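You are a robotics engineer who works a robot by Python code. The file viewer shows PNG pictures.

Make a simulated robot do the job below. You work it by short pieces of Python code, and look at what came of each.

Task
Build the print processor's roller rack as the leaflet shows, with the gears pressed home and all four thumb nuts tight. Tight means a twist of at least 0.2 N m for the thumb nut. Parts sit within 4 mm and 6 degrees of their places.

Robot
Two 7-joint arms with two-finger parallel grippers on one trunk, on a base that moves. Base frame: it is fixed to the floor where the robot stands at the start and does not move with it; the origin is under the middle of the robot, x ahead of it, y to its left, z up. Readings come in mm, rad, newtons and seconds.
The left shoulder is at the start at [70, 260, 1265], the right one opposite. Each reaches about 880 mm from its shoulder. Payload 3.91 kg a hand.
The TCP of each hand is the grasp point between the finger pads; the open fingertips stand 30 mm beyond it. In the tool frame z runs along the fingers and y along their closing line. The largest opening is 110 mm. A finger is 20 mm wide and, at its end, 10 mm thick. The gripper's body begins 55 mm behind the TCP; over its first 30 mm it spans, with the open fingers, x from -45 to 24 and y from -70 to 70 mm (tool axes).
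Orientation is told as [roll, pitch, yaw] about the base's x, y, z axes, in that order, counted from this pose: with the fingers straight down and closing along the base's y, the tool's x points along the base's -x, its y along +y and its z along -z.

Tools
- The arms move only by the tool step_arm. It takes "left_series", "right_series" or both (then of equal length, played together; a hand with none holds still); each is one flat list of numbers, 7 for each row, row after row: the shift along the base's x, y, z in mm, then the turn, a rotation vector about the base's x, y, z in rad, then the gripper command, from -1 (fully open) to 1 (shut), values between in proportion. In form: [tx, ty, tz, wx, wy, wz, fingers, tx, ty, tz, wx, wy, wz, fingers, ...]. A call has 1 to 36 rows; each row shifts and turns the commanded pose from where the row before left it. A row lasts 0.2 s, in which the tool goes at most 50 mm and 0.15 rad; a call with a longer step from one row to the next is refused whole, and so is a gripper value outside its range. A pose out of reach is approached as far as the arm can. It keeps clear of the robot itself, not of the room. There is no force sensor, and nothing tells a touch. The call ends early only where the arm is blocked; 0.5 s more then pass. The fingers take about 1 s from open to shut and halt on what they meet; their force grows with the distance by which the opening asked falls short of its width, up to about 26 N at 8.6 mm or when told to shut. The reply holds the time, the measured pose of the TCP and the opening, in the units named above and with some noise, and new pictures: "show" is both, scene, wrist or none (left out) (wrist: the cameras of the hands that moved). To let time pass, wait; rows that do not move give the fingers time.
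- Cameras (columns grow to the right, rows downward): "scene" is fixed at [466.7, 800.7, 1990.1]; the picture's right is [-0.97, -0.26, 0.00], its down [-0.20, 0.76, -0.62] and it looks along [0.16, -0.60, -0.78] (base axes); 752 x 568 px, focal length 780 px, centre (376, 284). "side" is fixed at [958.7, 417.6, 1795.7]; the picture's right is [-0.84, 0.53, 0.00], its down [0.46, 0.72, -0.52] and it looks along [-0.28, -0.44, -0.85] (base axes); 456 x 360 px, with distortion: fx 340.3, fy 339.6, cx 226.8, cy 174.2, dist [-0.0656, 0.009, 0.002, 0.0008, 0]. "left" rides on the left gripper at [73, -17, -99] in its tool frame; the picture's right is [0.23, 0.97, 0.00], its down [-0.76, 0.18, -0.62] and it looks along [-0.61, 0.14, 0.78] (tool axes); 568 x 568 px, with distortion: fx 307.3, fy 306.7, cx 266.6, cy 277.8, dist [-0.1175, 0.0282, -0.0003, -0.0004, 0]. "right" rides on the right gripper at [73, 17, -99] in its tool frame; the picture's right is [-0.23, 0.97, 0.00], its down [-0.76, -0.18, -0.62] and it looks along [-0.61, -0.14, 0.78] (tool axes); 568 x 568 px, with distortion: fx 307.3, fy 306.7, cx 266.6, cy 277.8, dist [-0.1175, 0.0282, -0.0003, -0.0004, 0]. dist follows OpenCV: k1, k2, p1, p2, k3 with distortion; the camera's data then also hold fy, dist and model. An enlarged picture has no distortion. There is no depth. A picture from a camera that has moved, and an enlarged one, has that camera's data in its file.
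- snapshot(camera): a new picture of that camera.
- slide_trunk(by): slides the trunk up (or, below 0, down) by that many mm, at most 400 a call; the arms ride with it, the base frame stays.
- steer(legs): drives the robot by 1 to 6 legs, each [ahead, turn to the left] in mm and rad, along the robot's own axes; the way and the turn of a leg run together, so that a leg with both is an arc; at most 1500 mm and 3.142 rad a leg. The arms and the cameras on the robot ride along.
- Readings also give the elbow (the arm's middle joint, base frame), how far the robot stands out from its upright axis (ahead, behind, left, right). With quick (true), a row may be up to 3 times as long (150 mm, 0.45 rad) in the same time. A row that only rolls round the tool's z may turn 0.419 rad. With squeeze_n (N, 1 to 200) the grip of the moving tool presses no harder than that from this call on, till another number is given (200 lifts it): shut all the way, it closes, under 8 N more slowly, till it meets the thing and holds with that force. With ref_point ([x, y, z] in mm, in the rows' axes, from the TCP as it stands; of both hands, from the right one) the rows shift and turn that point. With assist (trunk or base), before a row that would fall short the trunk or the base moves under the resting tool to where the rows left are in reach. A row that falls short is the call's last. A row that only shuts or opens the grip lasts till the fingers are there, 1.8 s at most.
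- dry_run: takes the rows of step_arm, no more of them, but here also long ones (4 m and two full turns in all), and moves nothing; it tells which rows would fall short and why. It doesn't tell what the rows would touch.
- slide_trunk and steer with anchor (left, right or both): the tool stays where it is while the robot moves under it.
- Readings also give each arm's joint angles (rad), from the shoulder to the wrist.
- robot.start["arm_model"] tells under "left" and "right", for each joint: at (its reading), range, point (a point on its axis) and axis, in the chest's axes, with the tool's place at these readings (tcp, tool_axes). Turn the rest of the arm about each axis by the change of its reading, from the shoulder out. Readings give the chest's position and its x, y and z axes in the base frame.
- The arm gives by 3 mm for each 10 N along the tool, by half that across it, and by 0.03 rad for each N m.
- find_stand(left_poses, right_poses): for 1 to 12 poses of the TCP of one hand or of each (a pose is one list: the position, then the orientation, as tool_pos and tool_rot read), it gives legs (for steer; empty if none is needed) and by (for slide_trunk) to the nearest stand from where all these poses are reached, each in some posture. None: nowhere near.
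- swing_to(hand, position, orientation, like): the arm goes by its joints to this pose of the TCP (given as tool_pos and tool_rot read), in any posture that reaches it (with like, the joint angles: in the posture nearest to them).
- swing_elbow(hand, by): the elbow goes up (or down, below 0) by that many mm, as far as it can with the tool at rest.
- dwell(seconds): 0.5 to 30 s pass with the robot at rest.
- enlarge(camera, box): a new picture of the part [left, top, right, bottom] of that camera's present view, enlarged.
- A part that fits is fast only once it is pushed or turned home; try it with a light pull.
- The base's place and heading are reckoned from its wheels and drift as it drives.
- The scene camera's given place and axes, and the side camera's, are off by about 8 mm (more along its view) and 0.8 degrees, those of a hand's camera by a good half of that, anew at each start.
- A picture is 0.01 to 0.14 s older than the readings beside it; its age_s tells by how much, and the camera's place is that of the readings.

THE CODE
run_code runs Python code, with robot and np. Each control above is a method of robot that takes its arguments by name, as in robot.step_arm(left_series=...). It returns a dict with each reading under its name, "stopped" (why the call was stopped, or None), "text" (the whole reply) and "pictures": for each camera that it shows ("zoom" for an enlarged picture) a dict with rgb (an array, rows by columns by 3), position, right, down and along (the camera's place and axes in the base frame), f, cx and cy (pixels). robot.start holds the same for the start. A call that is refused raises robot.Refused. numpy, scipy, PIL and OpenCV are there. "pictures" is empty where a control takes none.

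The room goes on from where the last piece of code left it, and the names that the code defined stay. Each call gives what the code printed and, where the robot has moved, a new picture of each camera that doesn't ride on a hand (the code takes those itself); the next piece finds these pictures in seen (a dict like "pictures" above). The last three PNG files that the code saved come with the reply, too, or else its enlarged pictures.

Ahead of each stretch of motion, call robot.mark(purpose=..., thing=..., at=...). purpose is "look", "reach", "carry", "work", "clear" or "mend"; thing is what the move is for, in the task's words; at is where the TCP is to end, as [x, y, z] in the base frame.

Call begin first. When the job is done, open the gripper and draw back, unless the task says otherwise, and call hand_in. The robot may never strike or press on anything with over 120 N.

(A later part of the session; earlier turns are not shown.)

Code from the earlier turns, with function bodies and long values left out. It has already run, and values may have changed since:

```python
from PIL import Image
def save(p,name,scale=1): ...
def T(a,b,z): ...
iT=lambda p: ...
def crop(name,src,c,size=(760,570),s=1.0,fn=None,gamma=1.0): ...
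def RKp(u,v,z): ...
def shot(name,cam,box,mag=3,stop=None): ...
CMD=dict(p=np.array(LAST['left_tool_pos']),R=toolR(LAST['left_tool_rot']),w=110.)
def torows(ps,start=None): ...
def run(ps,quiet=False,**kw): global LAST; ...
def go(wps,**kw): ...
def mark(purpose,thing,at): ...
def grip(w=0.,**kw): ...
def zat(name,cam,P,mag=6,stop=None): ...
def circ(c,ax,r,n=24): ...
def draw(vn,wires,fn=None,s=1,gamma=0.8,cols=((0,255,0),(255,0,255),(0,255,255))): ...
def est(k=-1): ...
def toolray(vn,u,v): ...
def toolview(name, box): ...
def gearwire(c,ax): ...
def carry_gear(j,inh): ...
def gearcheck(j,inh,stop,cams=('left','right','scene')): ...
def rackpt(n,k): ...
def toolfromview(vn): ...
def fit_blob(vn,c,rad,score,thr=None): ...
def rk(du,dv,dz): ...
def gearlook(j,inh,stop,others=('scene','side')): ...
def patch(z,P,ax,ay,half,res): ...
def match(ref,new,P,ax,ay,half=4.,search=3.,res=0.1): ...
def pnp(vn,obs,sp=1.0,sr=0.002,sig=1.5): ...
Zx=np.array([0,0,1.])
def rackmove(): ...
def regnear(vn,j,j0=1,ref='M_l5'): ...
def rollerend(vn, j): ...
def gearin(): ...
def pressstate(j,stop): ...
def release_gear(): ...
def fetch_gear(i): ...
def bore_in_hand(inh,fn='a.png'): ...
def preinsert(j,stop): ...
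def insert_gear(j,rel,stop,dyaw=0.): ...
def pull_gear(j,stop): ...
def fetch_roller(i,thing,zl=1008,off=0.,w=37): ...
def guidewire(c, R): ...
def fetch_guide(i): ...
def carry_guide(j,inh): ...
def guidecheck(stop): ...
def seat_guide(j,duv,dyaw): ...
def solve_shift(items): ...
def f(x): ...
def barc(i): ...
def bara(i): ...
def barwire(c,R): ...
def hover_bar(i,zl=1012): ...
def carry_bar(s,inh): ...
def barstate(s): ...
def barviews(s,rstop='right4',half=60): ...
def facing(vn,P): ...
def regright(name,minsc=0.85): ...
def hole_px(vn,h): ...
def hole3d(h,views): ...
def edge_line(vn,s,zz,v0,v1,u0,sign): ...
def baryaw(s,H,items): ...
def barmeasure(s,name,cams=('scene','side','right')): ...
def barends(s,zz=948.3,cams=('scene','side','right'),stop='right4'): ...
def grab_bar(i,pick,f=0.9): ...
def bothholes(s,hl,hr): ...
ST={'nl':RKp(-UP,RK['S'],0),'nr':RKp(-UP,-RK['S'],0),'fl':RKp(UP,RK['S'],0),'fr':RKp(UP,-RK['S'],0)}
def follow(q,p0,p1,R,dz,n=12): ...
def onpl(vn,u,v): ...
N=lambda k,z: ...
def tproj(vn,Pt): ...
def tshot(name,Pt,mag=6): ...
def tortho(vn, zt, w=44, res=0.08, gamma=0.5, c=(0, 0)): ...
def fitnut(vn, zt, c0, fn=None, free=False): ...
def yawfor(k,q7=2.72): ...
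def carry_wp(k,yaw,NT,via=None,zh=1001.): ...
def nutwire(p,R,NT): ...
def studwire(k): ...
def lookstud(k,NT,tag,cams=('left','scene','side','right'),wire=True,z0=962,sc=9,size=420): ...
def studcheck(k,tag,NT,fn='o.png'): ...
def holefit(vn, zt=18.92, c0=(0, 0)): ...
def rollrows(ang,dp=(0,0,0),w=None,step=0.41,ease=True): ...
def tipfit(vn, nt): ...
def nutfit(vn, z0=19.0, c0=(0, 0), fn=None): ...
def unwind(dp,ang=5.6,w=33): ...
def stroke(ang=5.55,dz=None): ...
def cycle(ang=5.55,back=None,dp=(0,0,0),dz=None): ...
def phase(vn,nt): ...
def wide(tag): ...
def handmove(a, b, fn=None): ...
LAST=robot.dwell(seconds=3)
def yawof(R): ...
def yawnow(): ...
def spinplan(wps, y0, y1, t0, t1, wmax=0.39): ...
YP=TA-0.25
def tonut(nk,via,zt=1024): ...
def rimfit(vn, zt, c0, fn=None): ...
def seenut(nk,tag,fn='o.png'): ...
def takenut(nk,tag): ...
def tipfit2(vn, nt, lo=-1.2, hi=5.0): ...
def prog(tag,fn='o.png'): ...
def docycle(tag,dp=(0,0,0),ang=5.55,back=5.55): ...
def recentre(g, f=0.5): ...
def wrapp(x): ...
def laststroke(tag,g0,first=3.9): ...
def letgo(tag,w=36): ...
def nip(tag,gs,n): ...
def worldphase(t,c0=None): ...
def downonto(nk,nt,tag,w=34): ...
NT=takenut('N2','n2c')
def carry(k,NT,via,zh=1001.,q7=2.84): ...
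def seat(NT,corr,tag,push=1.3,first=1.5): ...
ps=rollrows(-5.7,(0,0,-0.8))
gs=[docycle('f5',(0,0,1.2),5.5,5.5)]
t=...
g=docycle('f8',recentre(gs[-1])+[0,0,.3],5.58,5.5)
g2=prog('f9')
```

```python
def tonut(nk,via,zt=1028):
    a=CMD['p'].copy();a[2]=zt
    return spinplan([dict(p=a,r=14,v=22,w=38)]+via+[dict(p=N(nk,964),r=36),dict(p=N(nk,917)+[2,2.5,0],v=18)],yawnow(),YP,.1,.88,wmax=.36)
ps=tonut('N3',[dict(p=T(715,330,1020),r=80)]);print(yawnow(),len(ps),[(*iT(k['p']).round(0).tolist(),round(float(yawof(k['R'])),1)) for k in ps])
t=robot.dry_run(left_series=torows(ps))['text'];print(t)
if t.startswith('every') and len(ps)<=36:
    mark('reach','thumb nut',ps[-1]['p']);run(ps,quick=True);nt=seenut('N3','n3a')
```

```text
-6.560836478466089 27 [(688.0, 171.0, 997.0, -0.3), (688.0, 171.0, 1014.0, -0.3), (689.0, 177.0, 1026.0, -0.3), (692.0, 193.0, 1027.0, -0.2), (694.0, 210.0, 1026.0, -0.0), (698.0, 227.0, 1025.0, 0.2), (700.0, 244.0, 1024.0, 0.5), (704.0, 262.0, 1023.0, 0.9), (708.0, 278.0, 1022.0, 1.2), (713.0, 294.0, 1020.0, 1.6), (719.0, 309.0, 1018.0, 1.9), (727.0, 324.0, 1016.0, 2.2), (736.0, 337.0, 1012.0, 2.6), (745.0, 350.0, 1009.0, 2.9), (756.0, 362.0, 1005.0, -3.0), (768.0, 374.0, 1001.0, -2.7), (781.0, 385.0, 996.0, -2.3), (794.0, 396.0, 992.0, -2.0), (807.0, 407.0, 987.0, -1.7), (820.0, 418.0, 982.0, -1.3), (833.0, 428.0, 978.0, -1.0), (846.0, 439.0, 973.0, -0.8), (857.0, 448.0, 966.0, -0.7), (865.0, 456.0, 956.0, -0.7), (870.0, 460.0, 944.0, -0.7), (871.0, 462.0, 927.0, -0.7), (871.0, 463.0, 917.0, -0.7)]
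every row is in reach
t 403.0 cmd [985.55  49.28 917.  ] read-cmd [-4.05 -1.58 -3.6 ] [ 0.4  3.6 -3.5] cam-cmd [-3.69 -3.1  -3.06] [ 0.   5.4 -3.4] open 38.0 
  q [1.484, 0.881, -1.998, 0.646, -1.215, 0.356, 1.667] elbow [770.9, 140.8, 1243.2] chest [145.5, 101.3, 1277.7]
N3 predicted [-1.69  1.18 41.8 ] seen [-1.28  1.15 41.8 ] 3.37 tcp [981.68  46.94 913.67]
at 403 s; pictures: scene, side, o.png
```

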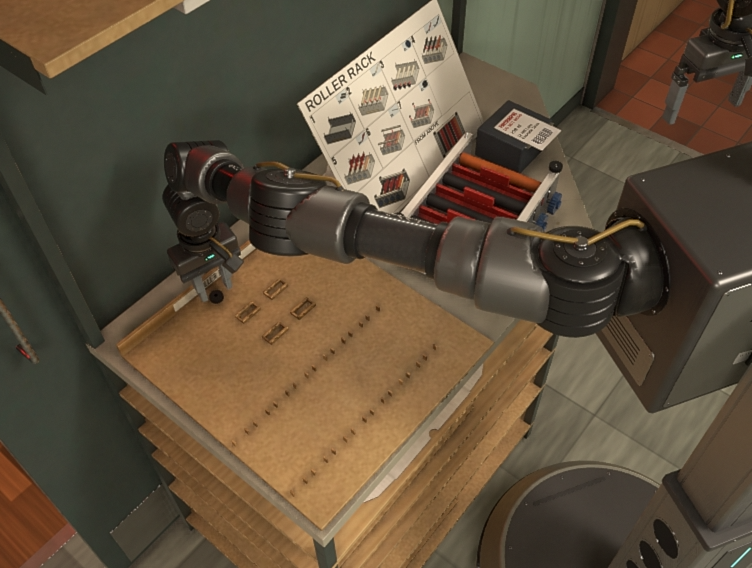

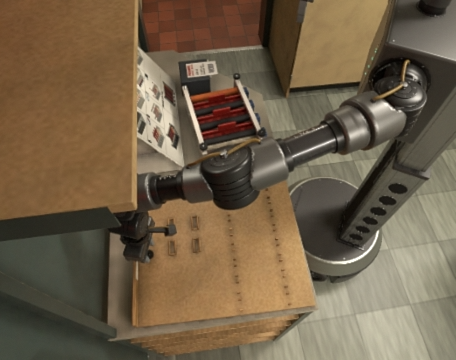

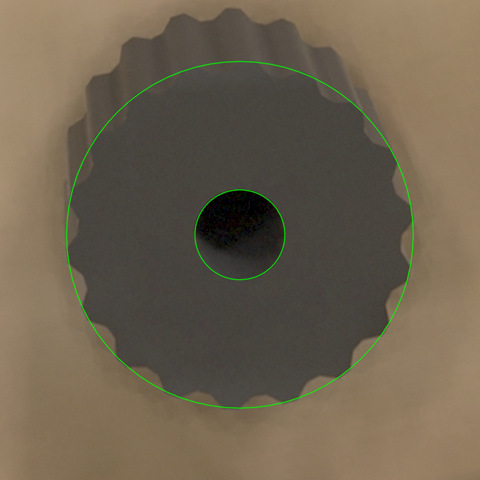

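```python
nt=downonto('N3',nt,'n3b',w=36)
if np.linalg.norm(nt[:2])<2.2 and 17<nt[2]<21:
    NT=takenut('N3','n3c')
    ps,t=carry('fr',NT,[dict(p=T(690,290,1025),r=80),dict(p=T(690,0,1025),r=50)],zh=1003,q7=2.8)
    lookstud('fr',NT,'g0',cams=('scene','side'),sc=7)
    c0_=dict(CMD);CMD.update(ps[-1]);k=dict(CMD);k['p']=k['p']-[0,0,21];CMD.update(k);tail=[k]+rollrows(-5.6,step=1.5,ease=False);CMD.update(c0_)
    print(robot.dry_run(left_series=torows(ps+tail))['text'])
```

```text
t 404.2 cmd [987.01  49.34 894.63] read-cmd [-3.01 -2.44 -3.63] [-0.4  4.2 -3.5] cam-cmd [-2.57 -2.7  -3.88] [ 0.5  5.  -4.8] open 35.9 
  q [1.464, 0.85, -2.1, 0.618, -1.129, 0.442, 1.714] elbow [766.7, 133.5, 1228.1] chest [145.6, 99.9, 1273.2]
N3 predicted [ 0.46 -0.37 19.01] seen [ 0.99  0.16 19.01] 3.38 tcp [984.22  46.77 890.87]
gripped [ 1.14  0.11 18.87] 3.38 open 24.1
fr yaw -0.6433717354241832 [ 1.69 -0.2  -2.44  0.58 -1.09  0.79  3.  ] 21 [[873.0, 464.0, 905.0], [873.0, 464.0, 931.0], [869.0, 460.0, 957.0], [854.0, 446.0, 976.0], [824.0, 418.0, 986.0], [793.0, 388.0, 995.0], [762.0, 358.0, 1004.0], [732.0, 328.0, 1013.0], [709.0, 294.0, 1020.0], [695.0, 256.0, 1024.0], [690.0, 214.0, 1025.0], [690.0, 170.0, 1025.0], [690.0, 126.0, 1025.0], [690.0, 82.0, 1025.0], [690.0, 38.0, 1025.0], [696.0, -5.0, 1025.0], [710.0, -46.0, 1024.0], [725.0, -79.0, 1024.0], [731.0, -93.0, 1020.0], [733.0, -96.0, 1014.0], [733.0, -97.0, 1007.0]]
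every row is in reach
every row is in reach
at 405 s; pictures: scene, side, o1.png, o.png
```

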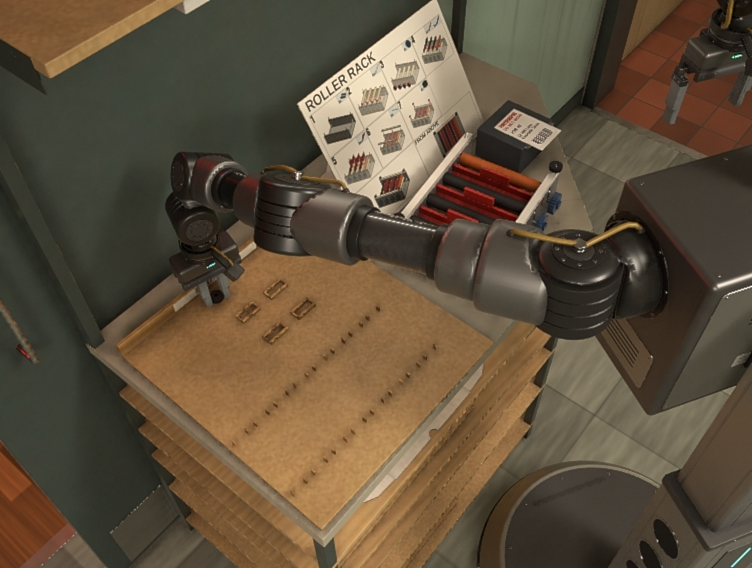

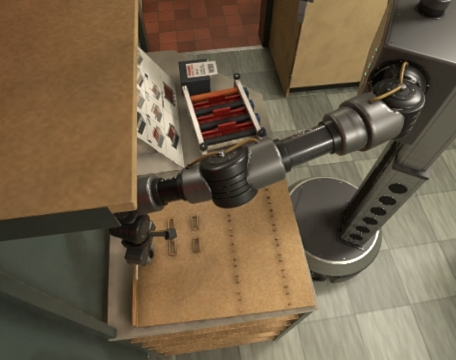

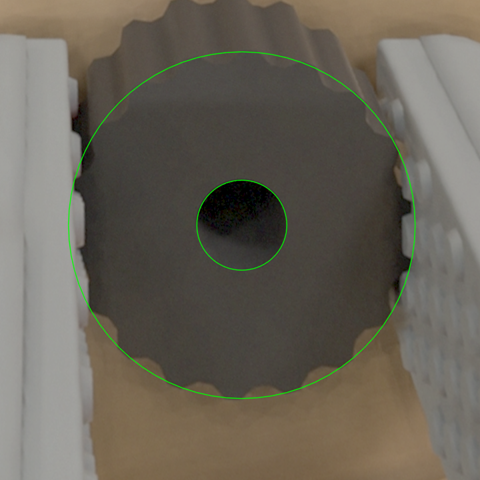

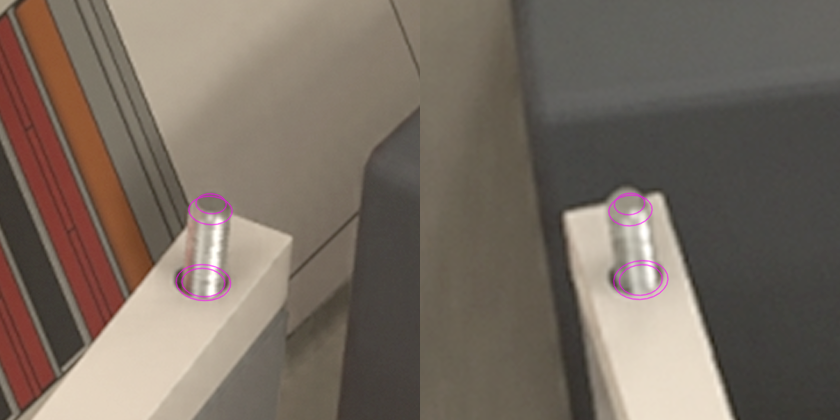

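```python
ps,t=carry('fr',NT,[dict(p=T(690,290,1025),r=80),dict(p=T(690,0,1027),r=50)],zh=1004.5,q7=2.8)
mark('carry','thumb nut',ps[-1]['p']);run(ps)
p,R=est();print('nut bottom - stud tip',p+R@(NT+[0,0,13.3])-ST['fr']-[0,0,963.2],LAST['left joints allow a turn about the tool\'s z of'])
lookstud('fr',NT,'g1',cams=('scene','side','right'));Image.open('o.png').save('o2.png');S=studcheck('fr','g1t',NT)
```

```text
fr yaw -0.6433717354241832 [ 1.69 -0.2  -2.44  0.58 -1.09  0.79  3.  ] 21 [[873.0, 464.0, 905.0], [873.0, 464.0, 931.0], [869.0, 460.0, 957.0], [854.0, 446.0, 976.0], [824.0, 418.0, 986.0], [793.0, 388.0, 995.0], [762.0, 358.0, 1004.0], [732.0, 328.0, 1013.0], [709.0, 294.0, 1020.0], [695.0, 256.0, 1024.0], [690.0, 214.0, 1026.0], [690.0, 170.0, 1026.0], [690.0, 126.0, 1026.0], [690.0, 82.0, 1026.0], [690.0, 38.0, 1027.0], [696.0, -5.0, 1027.0], [710.0, -46.0, 1026.0], [725.0, -79.0, 1026.0], [731.0, -93.0, 1022.0], [733.0, -96.0, 1016.0], [733.0, -97.0, 1008.0]]
every row is in reach
t 409.7 cmd [ 622.49 -399.12 1008.4 ] read-cmd [-3.49 -3.28 -6.6 ] [ 0.8  4.4 -3.6] cam-cmd [-1.49 -2.66 -4.79] [-0.8  3.1 -1.2] open 24.1 
  q [1.662, -0.222, -2.433, 0.482, -1.154, 0.812, 2.717] elbow [523.5, -164.3, 1288.2] chest [143.9, 99.9, 1279.9]
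nut bottom - stud tip [-0.41 -0.97  7.34] [5.934, -0.349]
stud foot predicted in tool [ 1.33  1.18 53.71] nut [ 1.14  0.11 18.87]
at 410 s; pictures: scene, side, o2.png, o.png
```

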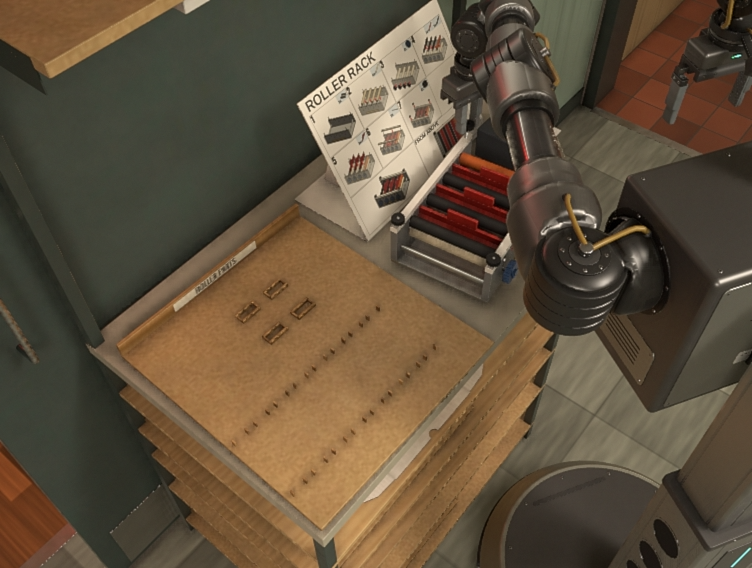

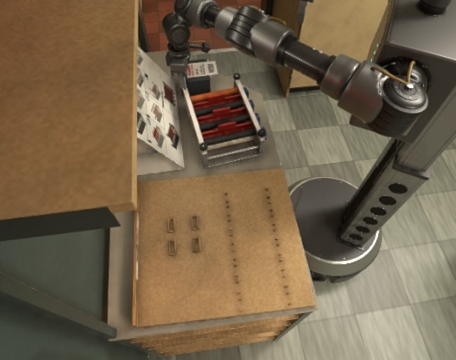

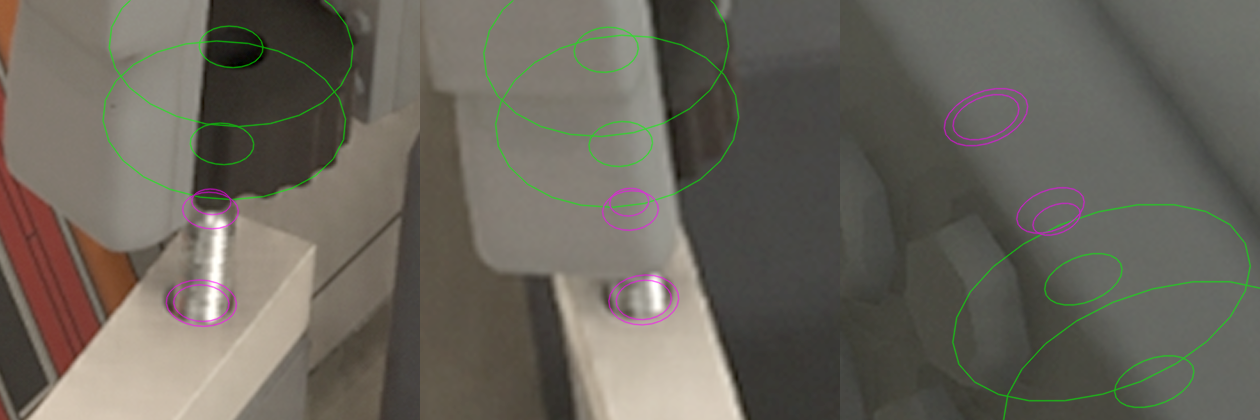

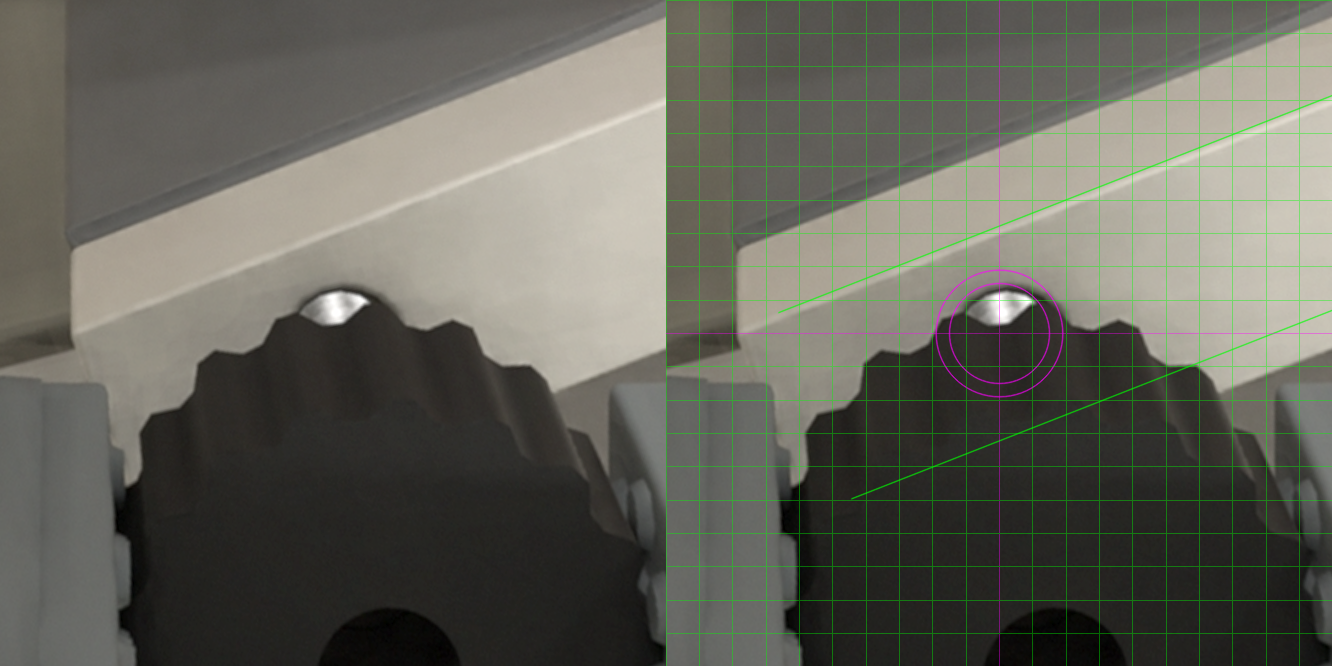

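```python
p,R=est();d=R@np.array([-.2,1.15,0]);d[2]=-4.3;mark('carry','thumb nut',CMD['p']+d);go([dict(p=CMD['p']+d,v=3)])
p,R=est();print('nut bottom - stud tip',p+R@(NT+[0,0,13.3])-ST['fr']-[0,0,963.2])
lookstud('fr',NT,'g2',cams=('scene','side'));Image.open('o.png').save('o2.png');S=studcheck('fr','g2t',NT)
```

```text
t 410.3 cmd [ 623.34 -398.33 1004.1 ] read-cmd [-2.04 -1.97 -5.4 ] [ 0.8  4.4 -3.6] cam-cmd [-2.99 -3.62 -4.98] [ 0.5  6.8 -4. ] open 24.1 
  q [1.655, -0.216, -2.428, 0.482, -1.152, 0.801, 2.716] elbow [525.5, -163.5, 1286.5] chest [143.8, 99.9, 1279.8]
nut bottom - stud tip [0.36 0.03 3.55]
stud foot predicted in tool [ 1.32 -0.07 49.92] nut [ 1.14  0.11 18.87]
at 410 s; pictures: scene, side, o2.png, o.png
```

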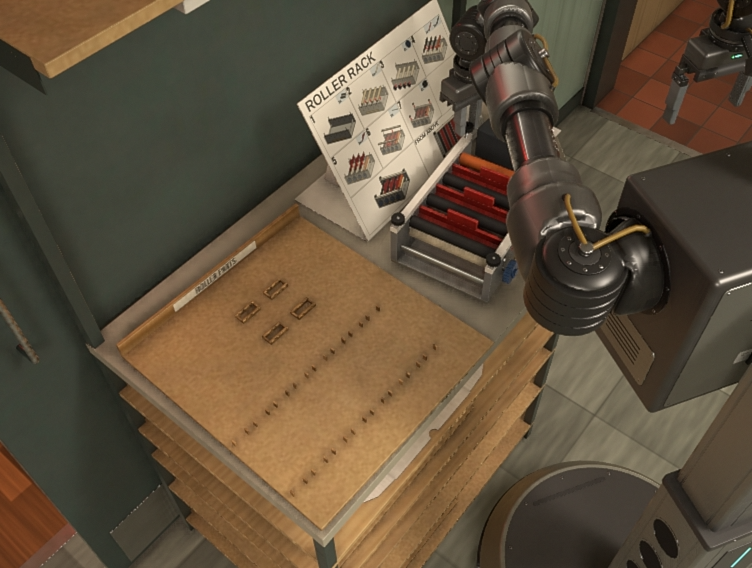

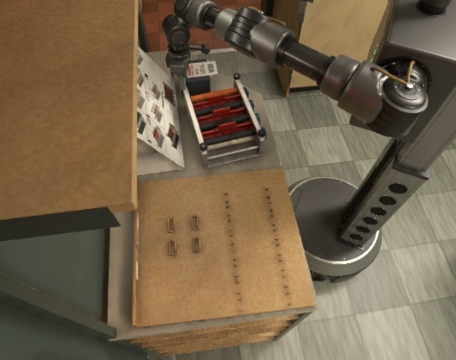

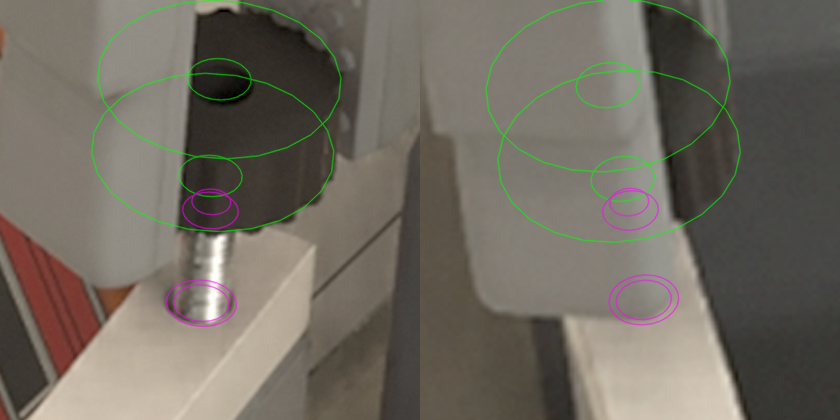

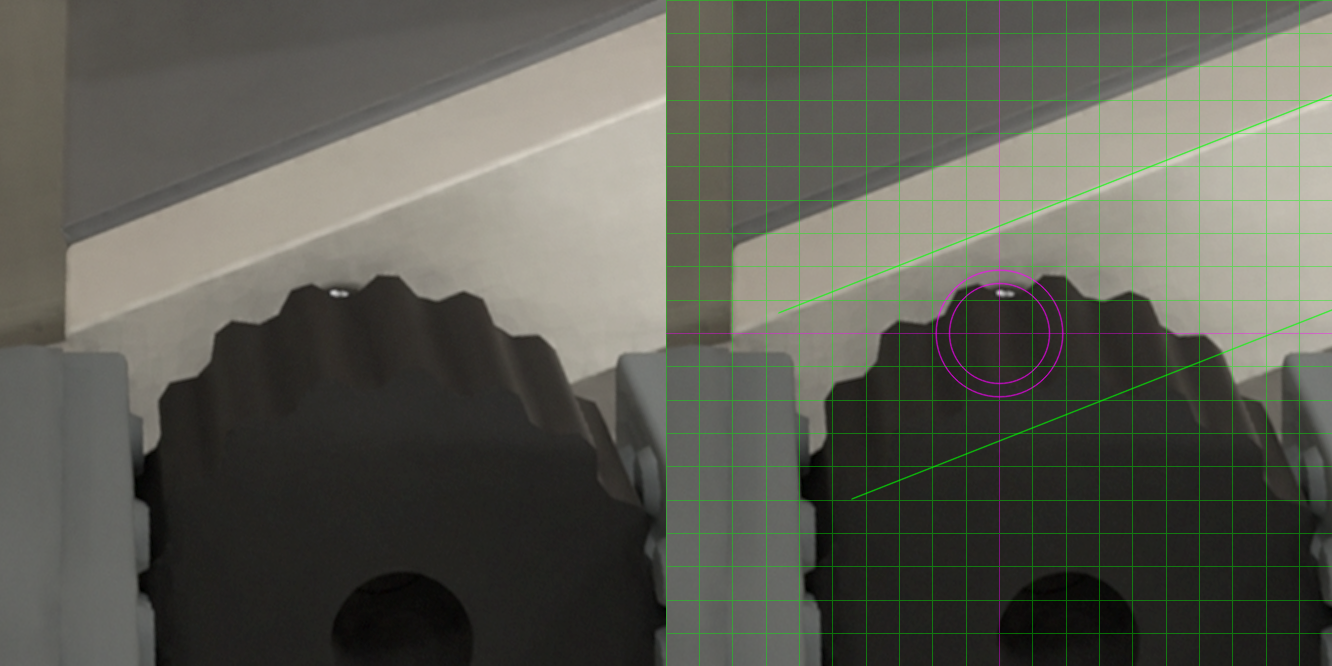

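```python
g=seat(NT,(0,0),'g3');print(LAST['left joints allow a turn about the tool\'s z of'])
assert 3.2<g['tip']<4.2 and abs(g['rh']-3.39)<.12
e_=np.array([1.0,0,0]);ps=rollrows(-5.68,(0,0,-0.8))
for k in ps: k['p']=k['p']+CMD['R']@e_-k['R']@e_
t=robot.dry_run(left_series=torows(ps))['text'];print(t);assert t.startswith('every')
mark('work','thumb nut',ps[-1]['p'])
try: run(ps,quiet=True)
except robot.Refused as e: print('refused',e);run(ps,quiet=True,quick=True)
g2=prog('g4');print(LAST['left joints allow a turn about the tool\'s z of'],LAST['left_joint angles'])
Image.fromarray(np.hstack([g['im'],g2['im']])).save('o.png')
```

```text
t 411.7 cmd [ 623.34 -398.33  990.34] read-cmd [-1.84 -1.77 -5.34] [ 1.6  3.8 -2.6] cam-cmd [-2.57 -2.1  -3.97] [-0.1  4.9 -2.9] open 23.9 
  q [1.63, -0.223, -2.443, 0.466, -1.133, 0.803, 2.723] elbow [523.1, -161.0, 1276.9] chest [143.9, 100.1, 1279.9]
g3 tcp [ 621.1 -400.3  985.7] dev [-2.2 -1.9 -4.7] rot [ 0.8  4.3 -2.8] nut [1.1 0. ] 3.4 tip (3.82, 4.8) ph (0.028, 0.15) q7 2.723 open 23.9
[5.934, -0.349]
every row is in reach
g4 tcp [ 620.3 -401.1  986.1] dev [-3.2 -3.3 -3.5] rot [-1.6  2.3 -8.6] nut [0.52 0.02] 3.39 tip (2.86, 5.7) ph (-0.047, 0.21) q7 -2.648 open 23.3
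[0.349, -6.109] [1.737, -0.173, -2.578, 0.745, -0.831, 0.826, -2.648]
at 415 s; pictures: scene, side, o.png
```

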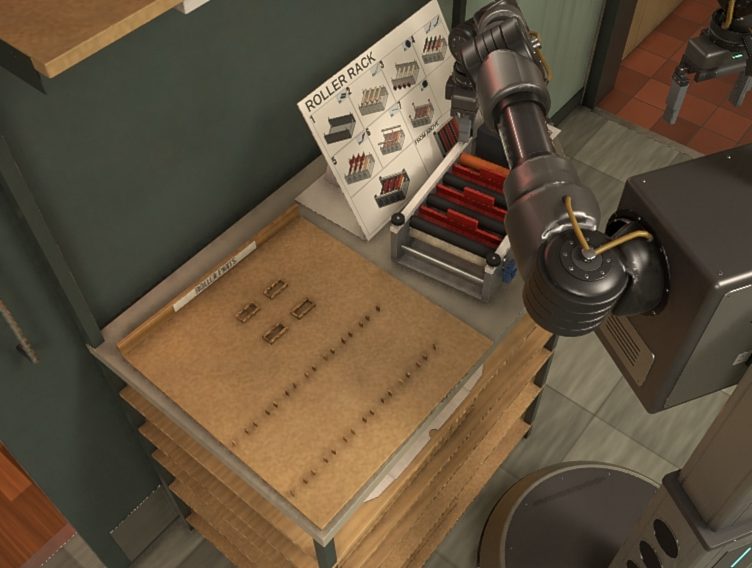

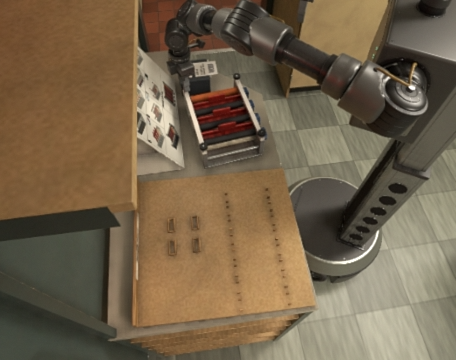

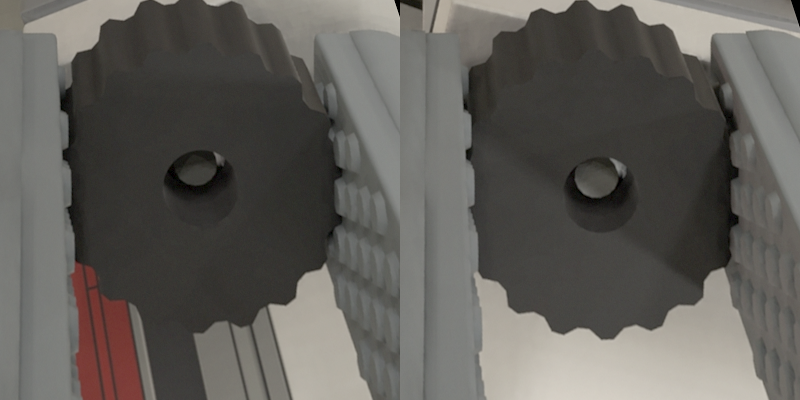

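```python
unwind.__defaults__=(5.6,35)
d=CMD['R']@np.array([.8,0,0]);d[2]=.8
gs=[docycle('g5',d,5.5,5.5)]
for t in('g6','g7'):
    assert gs[-1]['tip']>.9 and np.linalg.norm(gs[-1]['nt'][:2])<2.2
    gs.append(docycle(t,recentre(gs[-1]),5.5,5.5))
print(LAST['left joints allow a turn about the tool\'s z of'],LAST['left_joint angles'])
Image.fromarray(np.hstack([x['im'] for x in gs])).save('o.png')
```

```text
g5 tcp [ 620.  -400.8  985.3] dev [-2.7 -3.  -4.1] rot [  1.1   0.  -12.2] nut [-0.04  0.04] 3.39 tip (2.06, 5.5) ph (-0.142, 0.21) q7 -2.648 open 23.2
g6 tcp [ 620.2 -400.9  983.3] dev [-2.5 -3.2 -5.3] rot [ 0.9  0.6 -7.6] nut [-0.5   0.16] 3.42 tip (1.04, 5.4) ph (0.118, 0.21) q7 -2.644 open 23.2
g7 tcp [ 620.5 -400.8  981.9] dev [-2.2 -3.1 -6.3] rot [ 4.4 -0.6 -8.3] nut [-0.59  0.25] 3.42 tip (0.18, 5.6) ph (0.034, 0.21) q7 -2.651 open 23.2
[0.349, -6.109] [1.731, -0.18, -2.581, 0.735, -0.838, 0.831, -2.651]
at 439 s; pictures: scene, side, o.png
```

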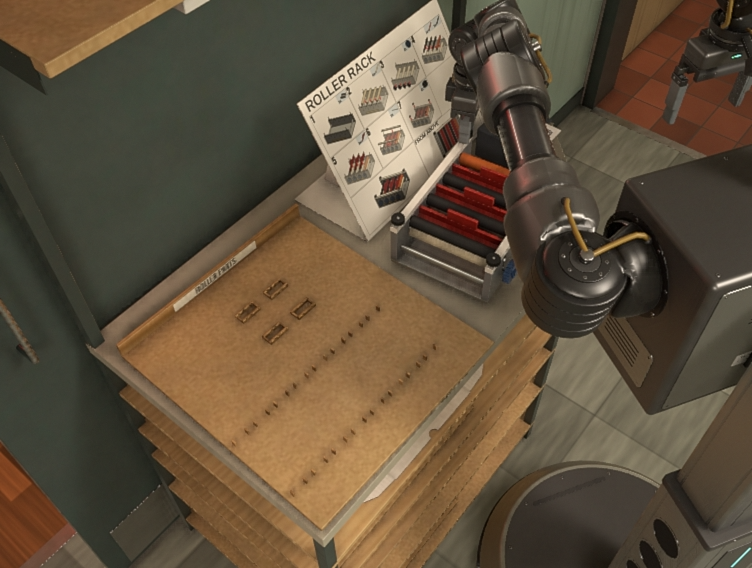

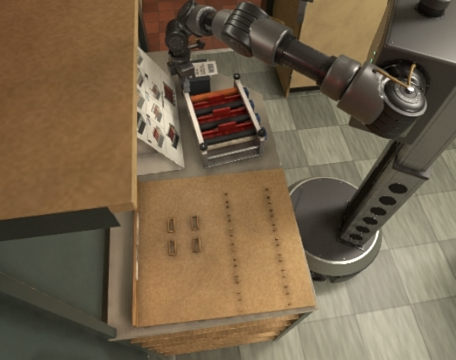

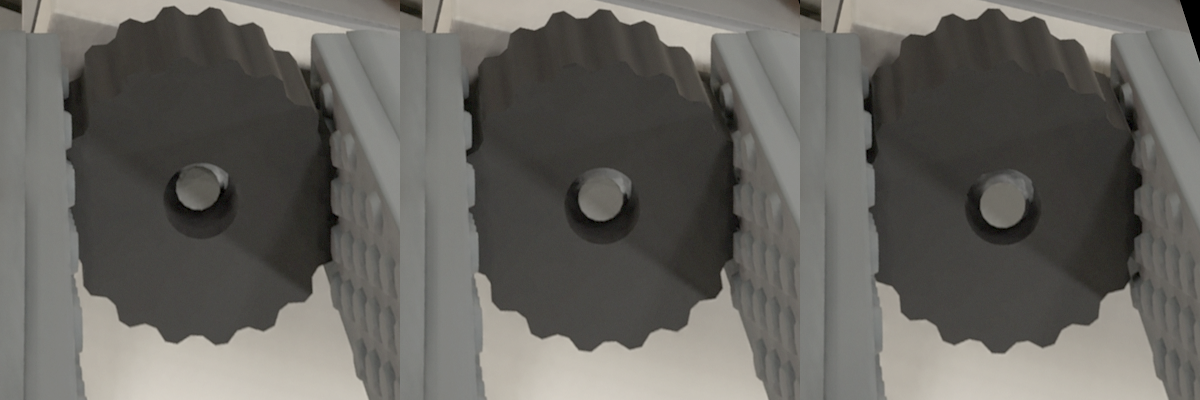

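```python
g=docycle('g8',recentre(gs[-1])+[0,0,.4],5.66,5.5);print(worldphase('g8'),LAST['left joints allow a turn about the tool\'s z of'],LAST['left_joint angles'])
wide('g81');mark('clear','thumb nut',CMD['p']);grip(36,quiet=True);wide('g82');print('spring-back',handmove('g81','g82','o2.png'));g2=prog('g9');print(worldphase('g9'),LAST['left_joint angles'])
Image.fromarray(np.hstack([g['im'],g2['im']])).save('o.png')
```

```text
g8 tcp [ 619.6 -399.7  982. ] dev [-3.2 -1.9 -6.5] rot [-1.7 -2.4 10.8] nut [-0.59  0.03] 3.33 tip (-0.22, 6.0) ph (-0.116, 0.21) q7 -2.779 open 23.2
(0.074, 0.21, [-0.6, 0.0], 3.33, -0.22, -0.19) [0.175, -6.283] [1.742, -0.175, -2.578, 0.757, -0.827, 0.817, -2.779]
spring-back (array([-0.02, -0.5 ,  1.15]), array([-1.4,  1.7, 14.2]), 123, 0.24)
g9 tcp [ 619.3 -400.7  980.9] dev [-3.4 -3.  -7.6] rot [-3.1 -2.3 -3. ] nut [-1.23  0.64] 3.33 tip (-0.12, 5.9) ph (-0.118, 0.21) q7 -2.789 open 36.5
(0.084, 0.21, [-1.2, 0.6], 3.33, -0.1, -0.202) [1.742, -0.175, -2.578, 0.759, -0.824, 0.817, -2.789]
at 447 s; pictures: scene, side, o2.png, o.png
```

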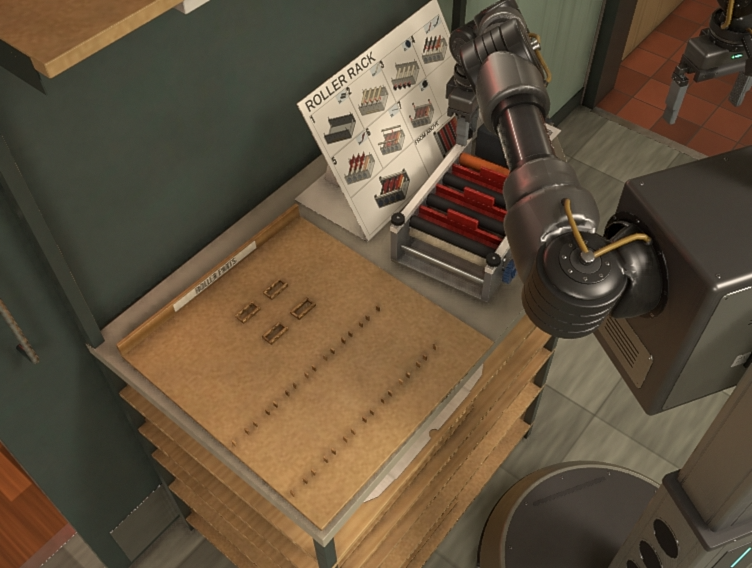

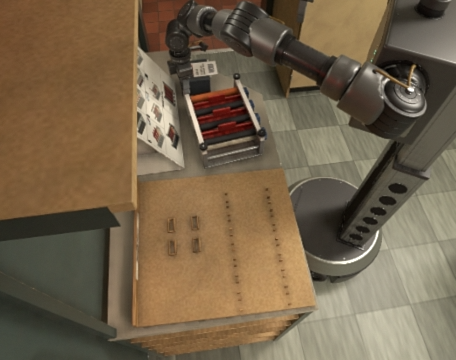

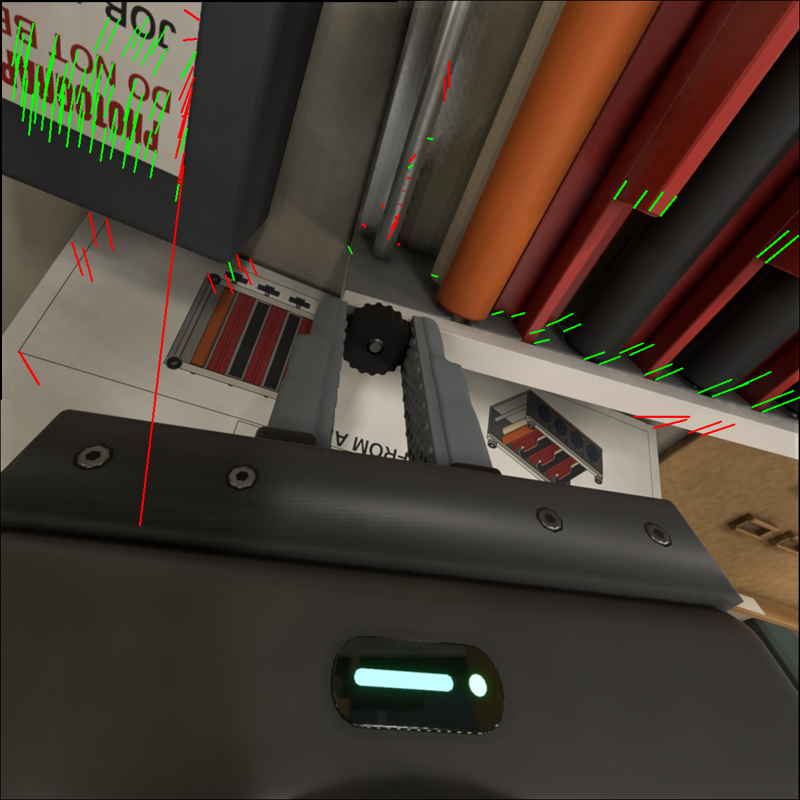

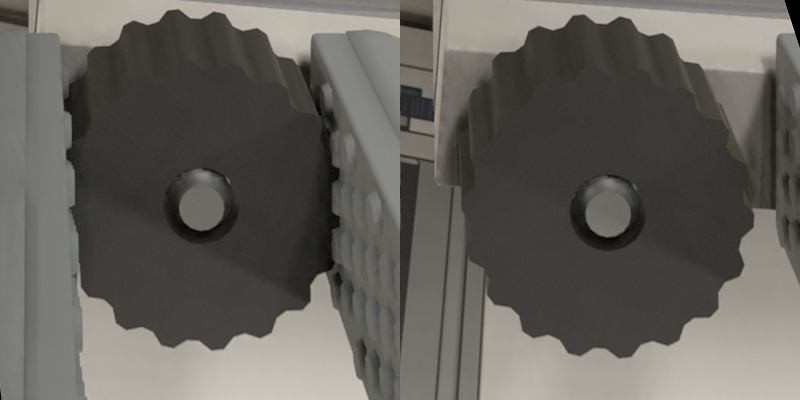

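```python
a=CMD['p'].copy();a[2]=1035
end=T(500,20,1130)
wp=[dict(p=a,r=16,v=24,w=40),dict(p=end,w=110)]
ps=spinplan(wp,yawnow(),yawnow()+0.25,.2,1.,wmax=.14);print(len(ps),[iT(k['p']).round(0).tolist() for k in ps])
t=robot.dry_run(left_series=torows(ps))['text'];print(t)
if t.startswith('every'):
    mark('clear','thumb nut',end);run(ps)
    z=shot('fin_l','left',[0,0,568,360],2);save(z,'o.png')
    z=shot('fin_r','right',[200,0,568,360],3);save(z,'o2.png')
```

```text
10 [[733.0, -96.0, 1000.0], [732.0, -96.0, 1023.0], [721.0, -90.0, 1040.0], [686.0, -72.0, 1054.0], [648.0, -53.0, 1070.0], [609.0, -34.0, 1086.0], [570.0, -15.0, 1101.0], [533.0, 3.0, 1116.0], [509.0, 15.0, 1126.0], [500.0, 20.0, 1130.0]]
every row is in reach
t 449.5 cmd [ 461.18 -194.2  1130.  ] read-cmd [-3.88 -1.5  -6.3 ] [-6.8 -5.3 -8.8] cam-cmd [-4.22 -2.63 -7.04] [-5.3 -5.1 -7.2] open 107.7 
  q [2.152, 0.199, -1.936, 2.091, -1.084, 0.372, -1.843] elbow [622.0, -40.0, 1475.1] chest [144.5, 100.2, 1278.9]
at 449 s; pictures: scene, side, o.png, o2.png
```

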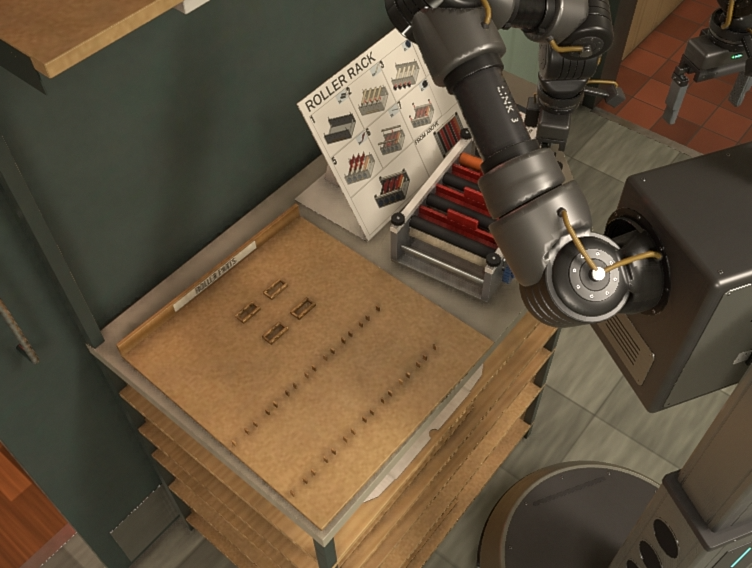

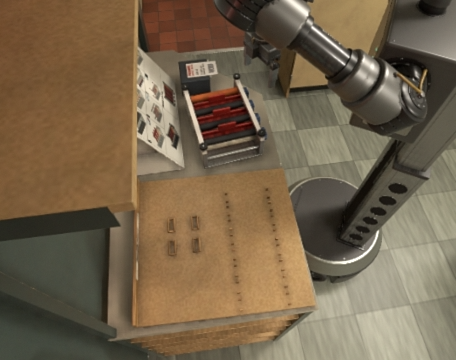

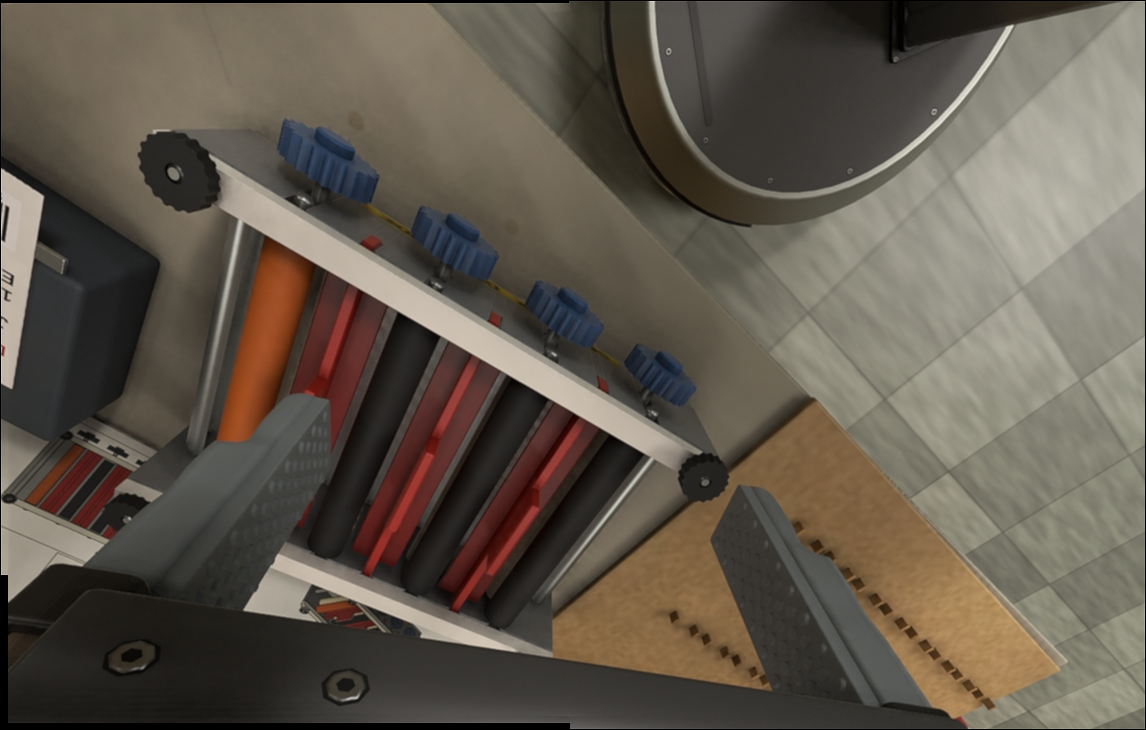

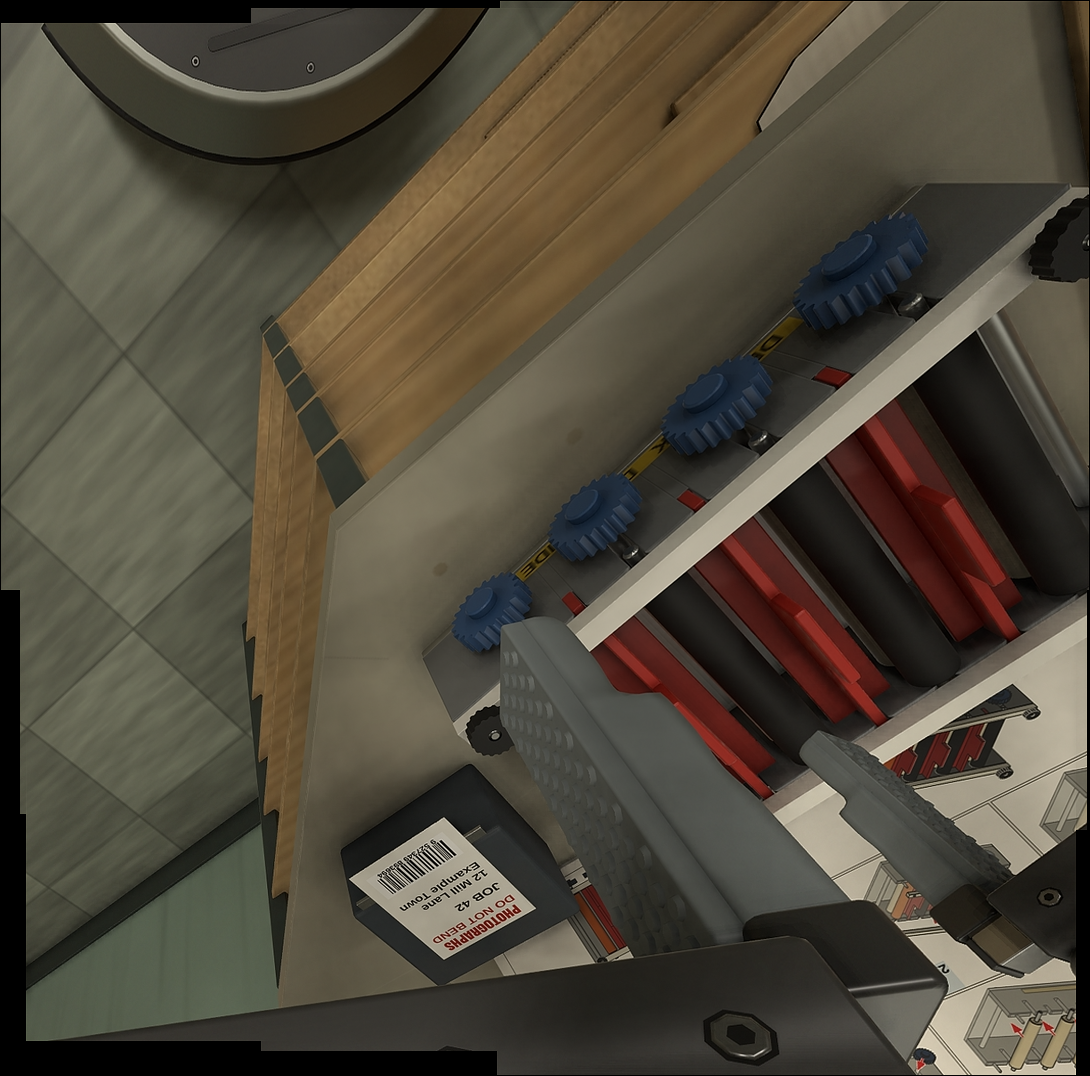

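```python
ims=[]
for cam,k in (('scene','nl'),('scene','fl'),('scene','fr'),('side','nr'),('left','nl'),('left','nr'),('side','fl'),('side','fr')):
    P=ST[k]+[0,0,957.];z=zat('e_'+cam+k,cam,P,6);d=np.linalg.norm(z['position']-P);crop('tmp','e_'+cam+k,P,(340,340),7/(z['f']/d))
    ims.append(draw('tmp',[[circ(ST[k]+[0,0,962.9],Zx,13),circ(ST[k]+[0,0,963.2],Zx,2)]],gamma=.6))
Image.fromarray(np.vstack([np.hstack(ims[:4]),np.hstack(ims[4:])])).save('o.png')
z=zat('e_top','side',RKp(0,0,930),3.4);a=draw('e_top',[],s=1.7,gamma=.7);Image.fromarray(a).save('o1.png')
z=shot('e_lf','scene',[295,20,475,245],5);save(z,'o2.png')
```

```text
at 449 s; pictures: o.png, o1.png, o2.png
```

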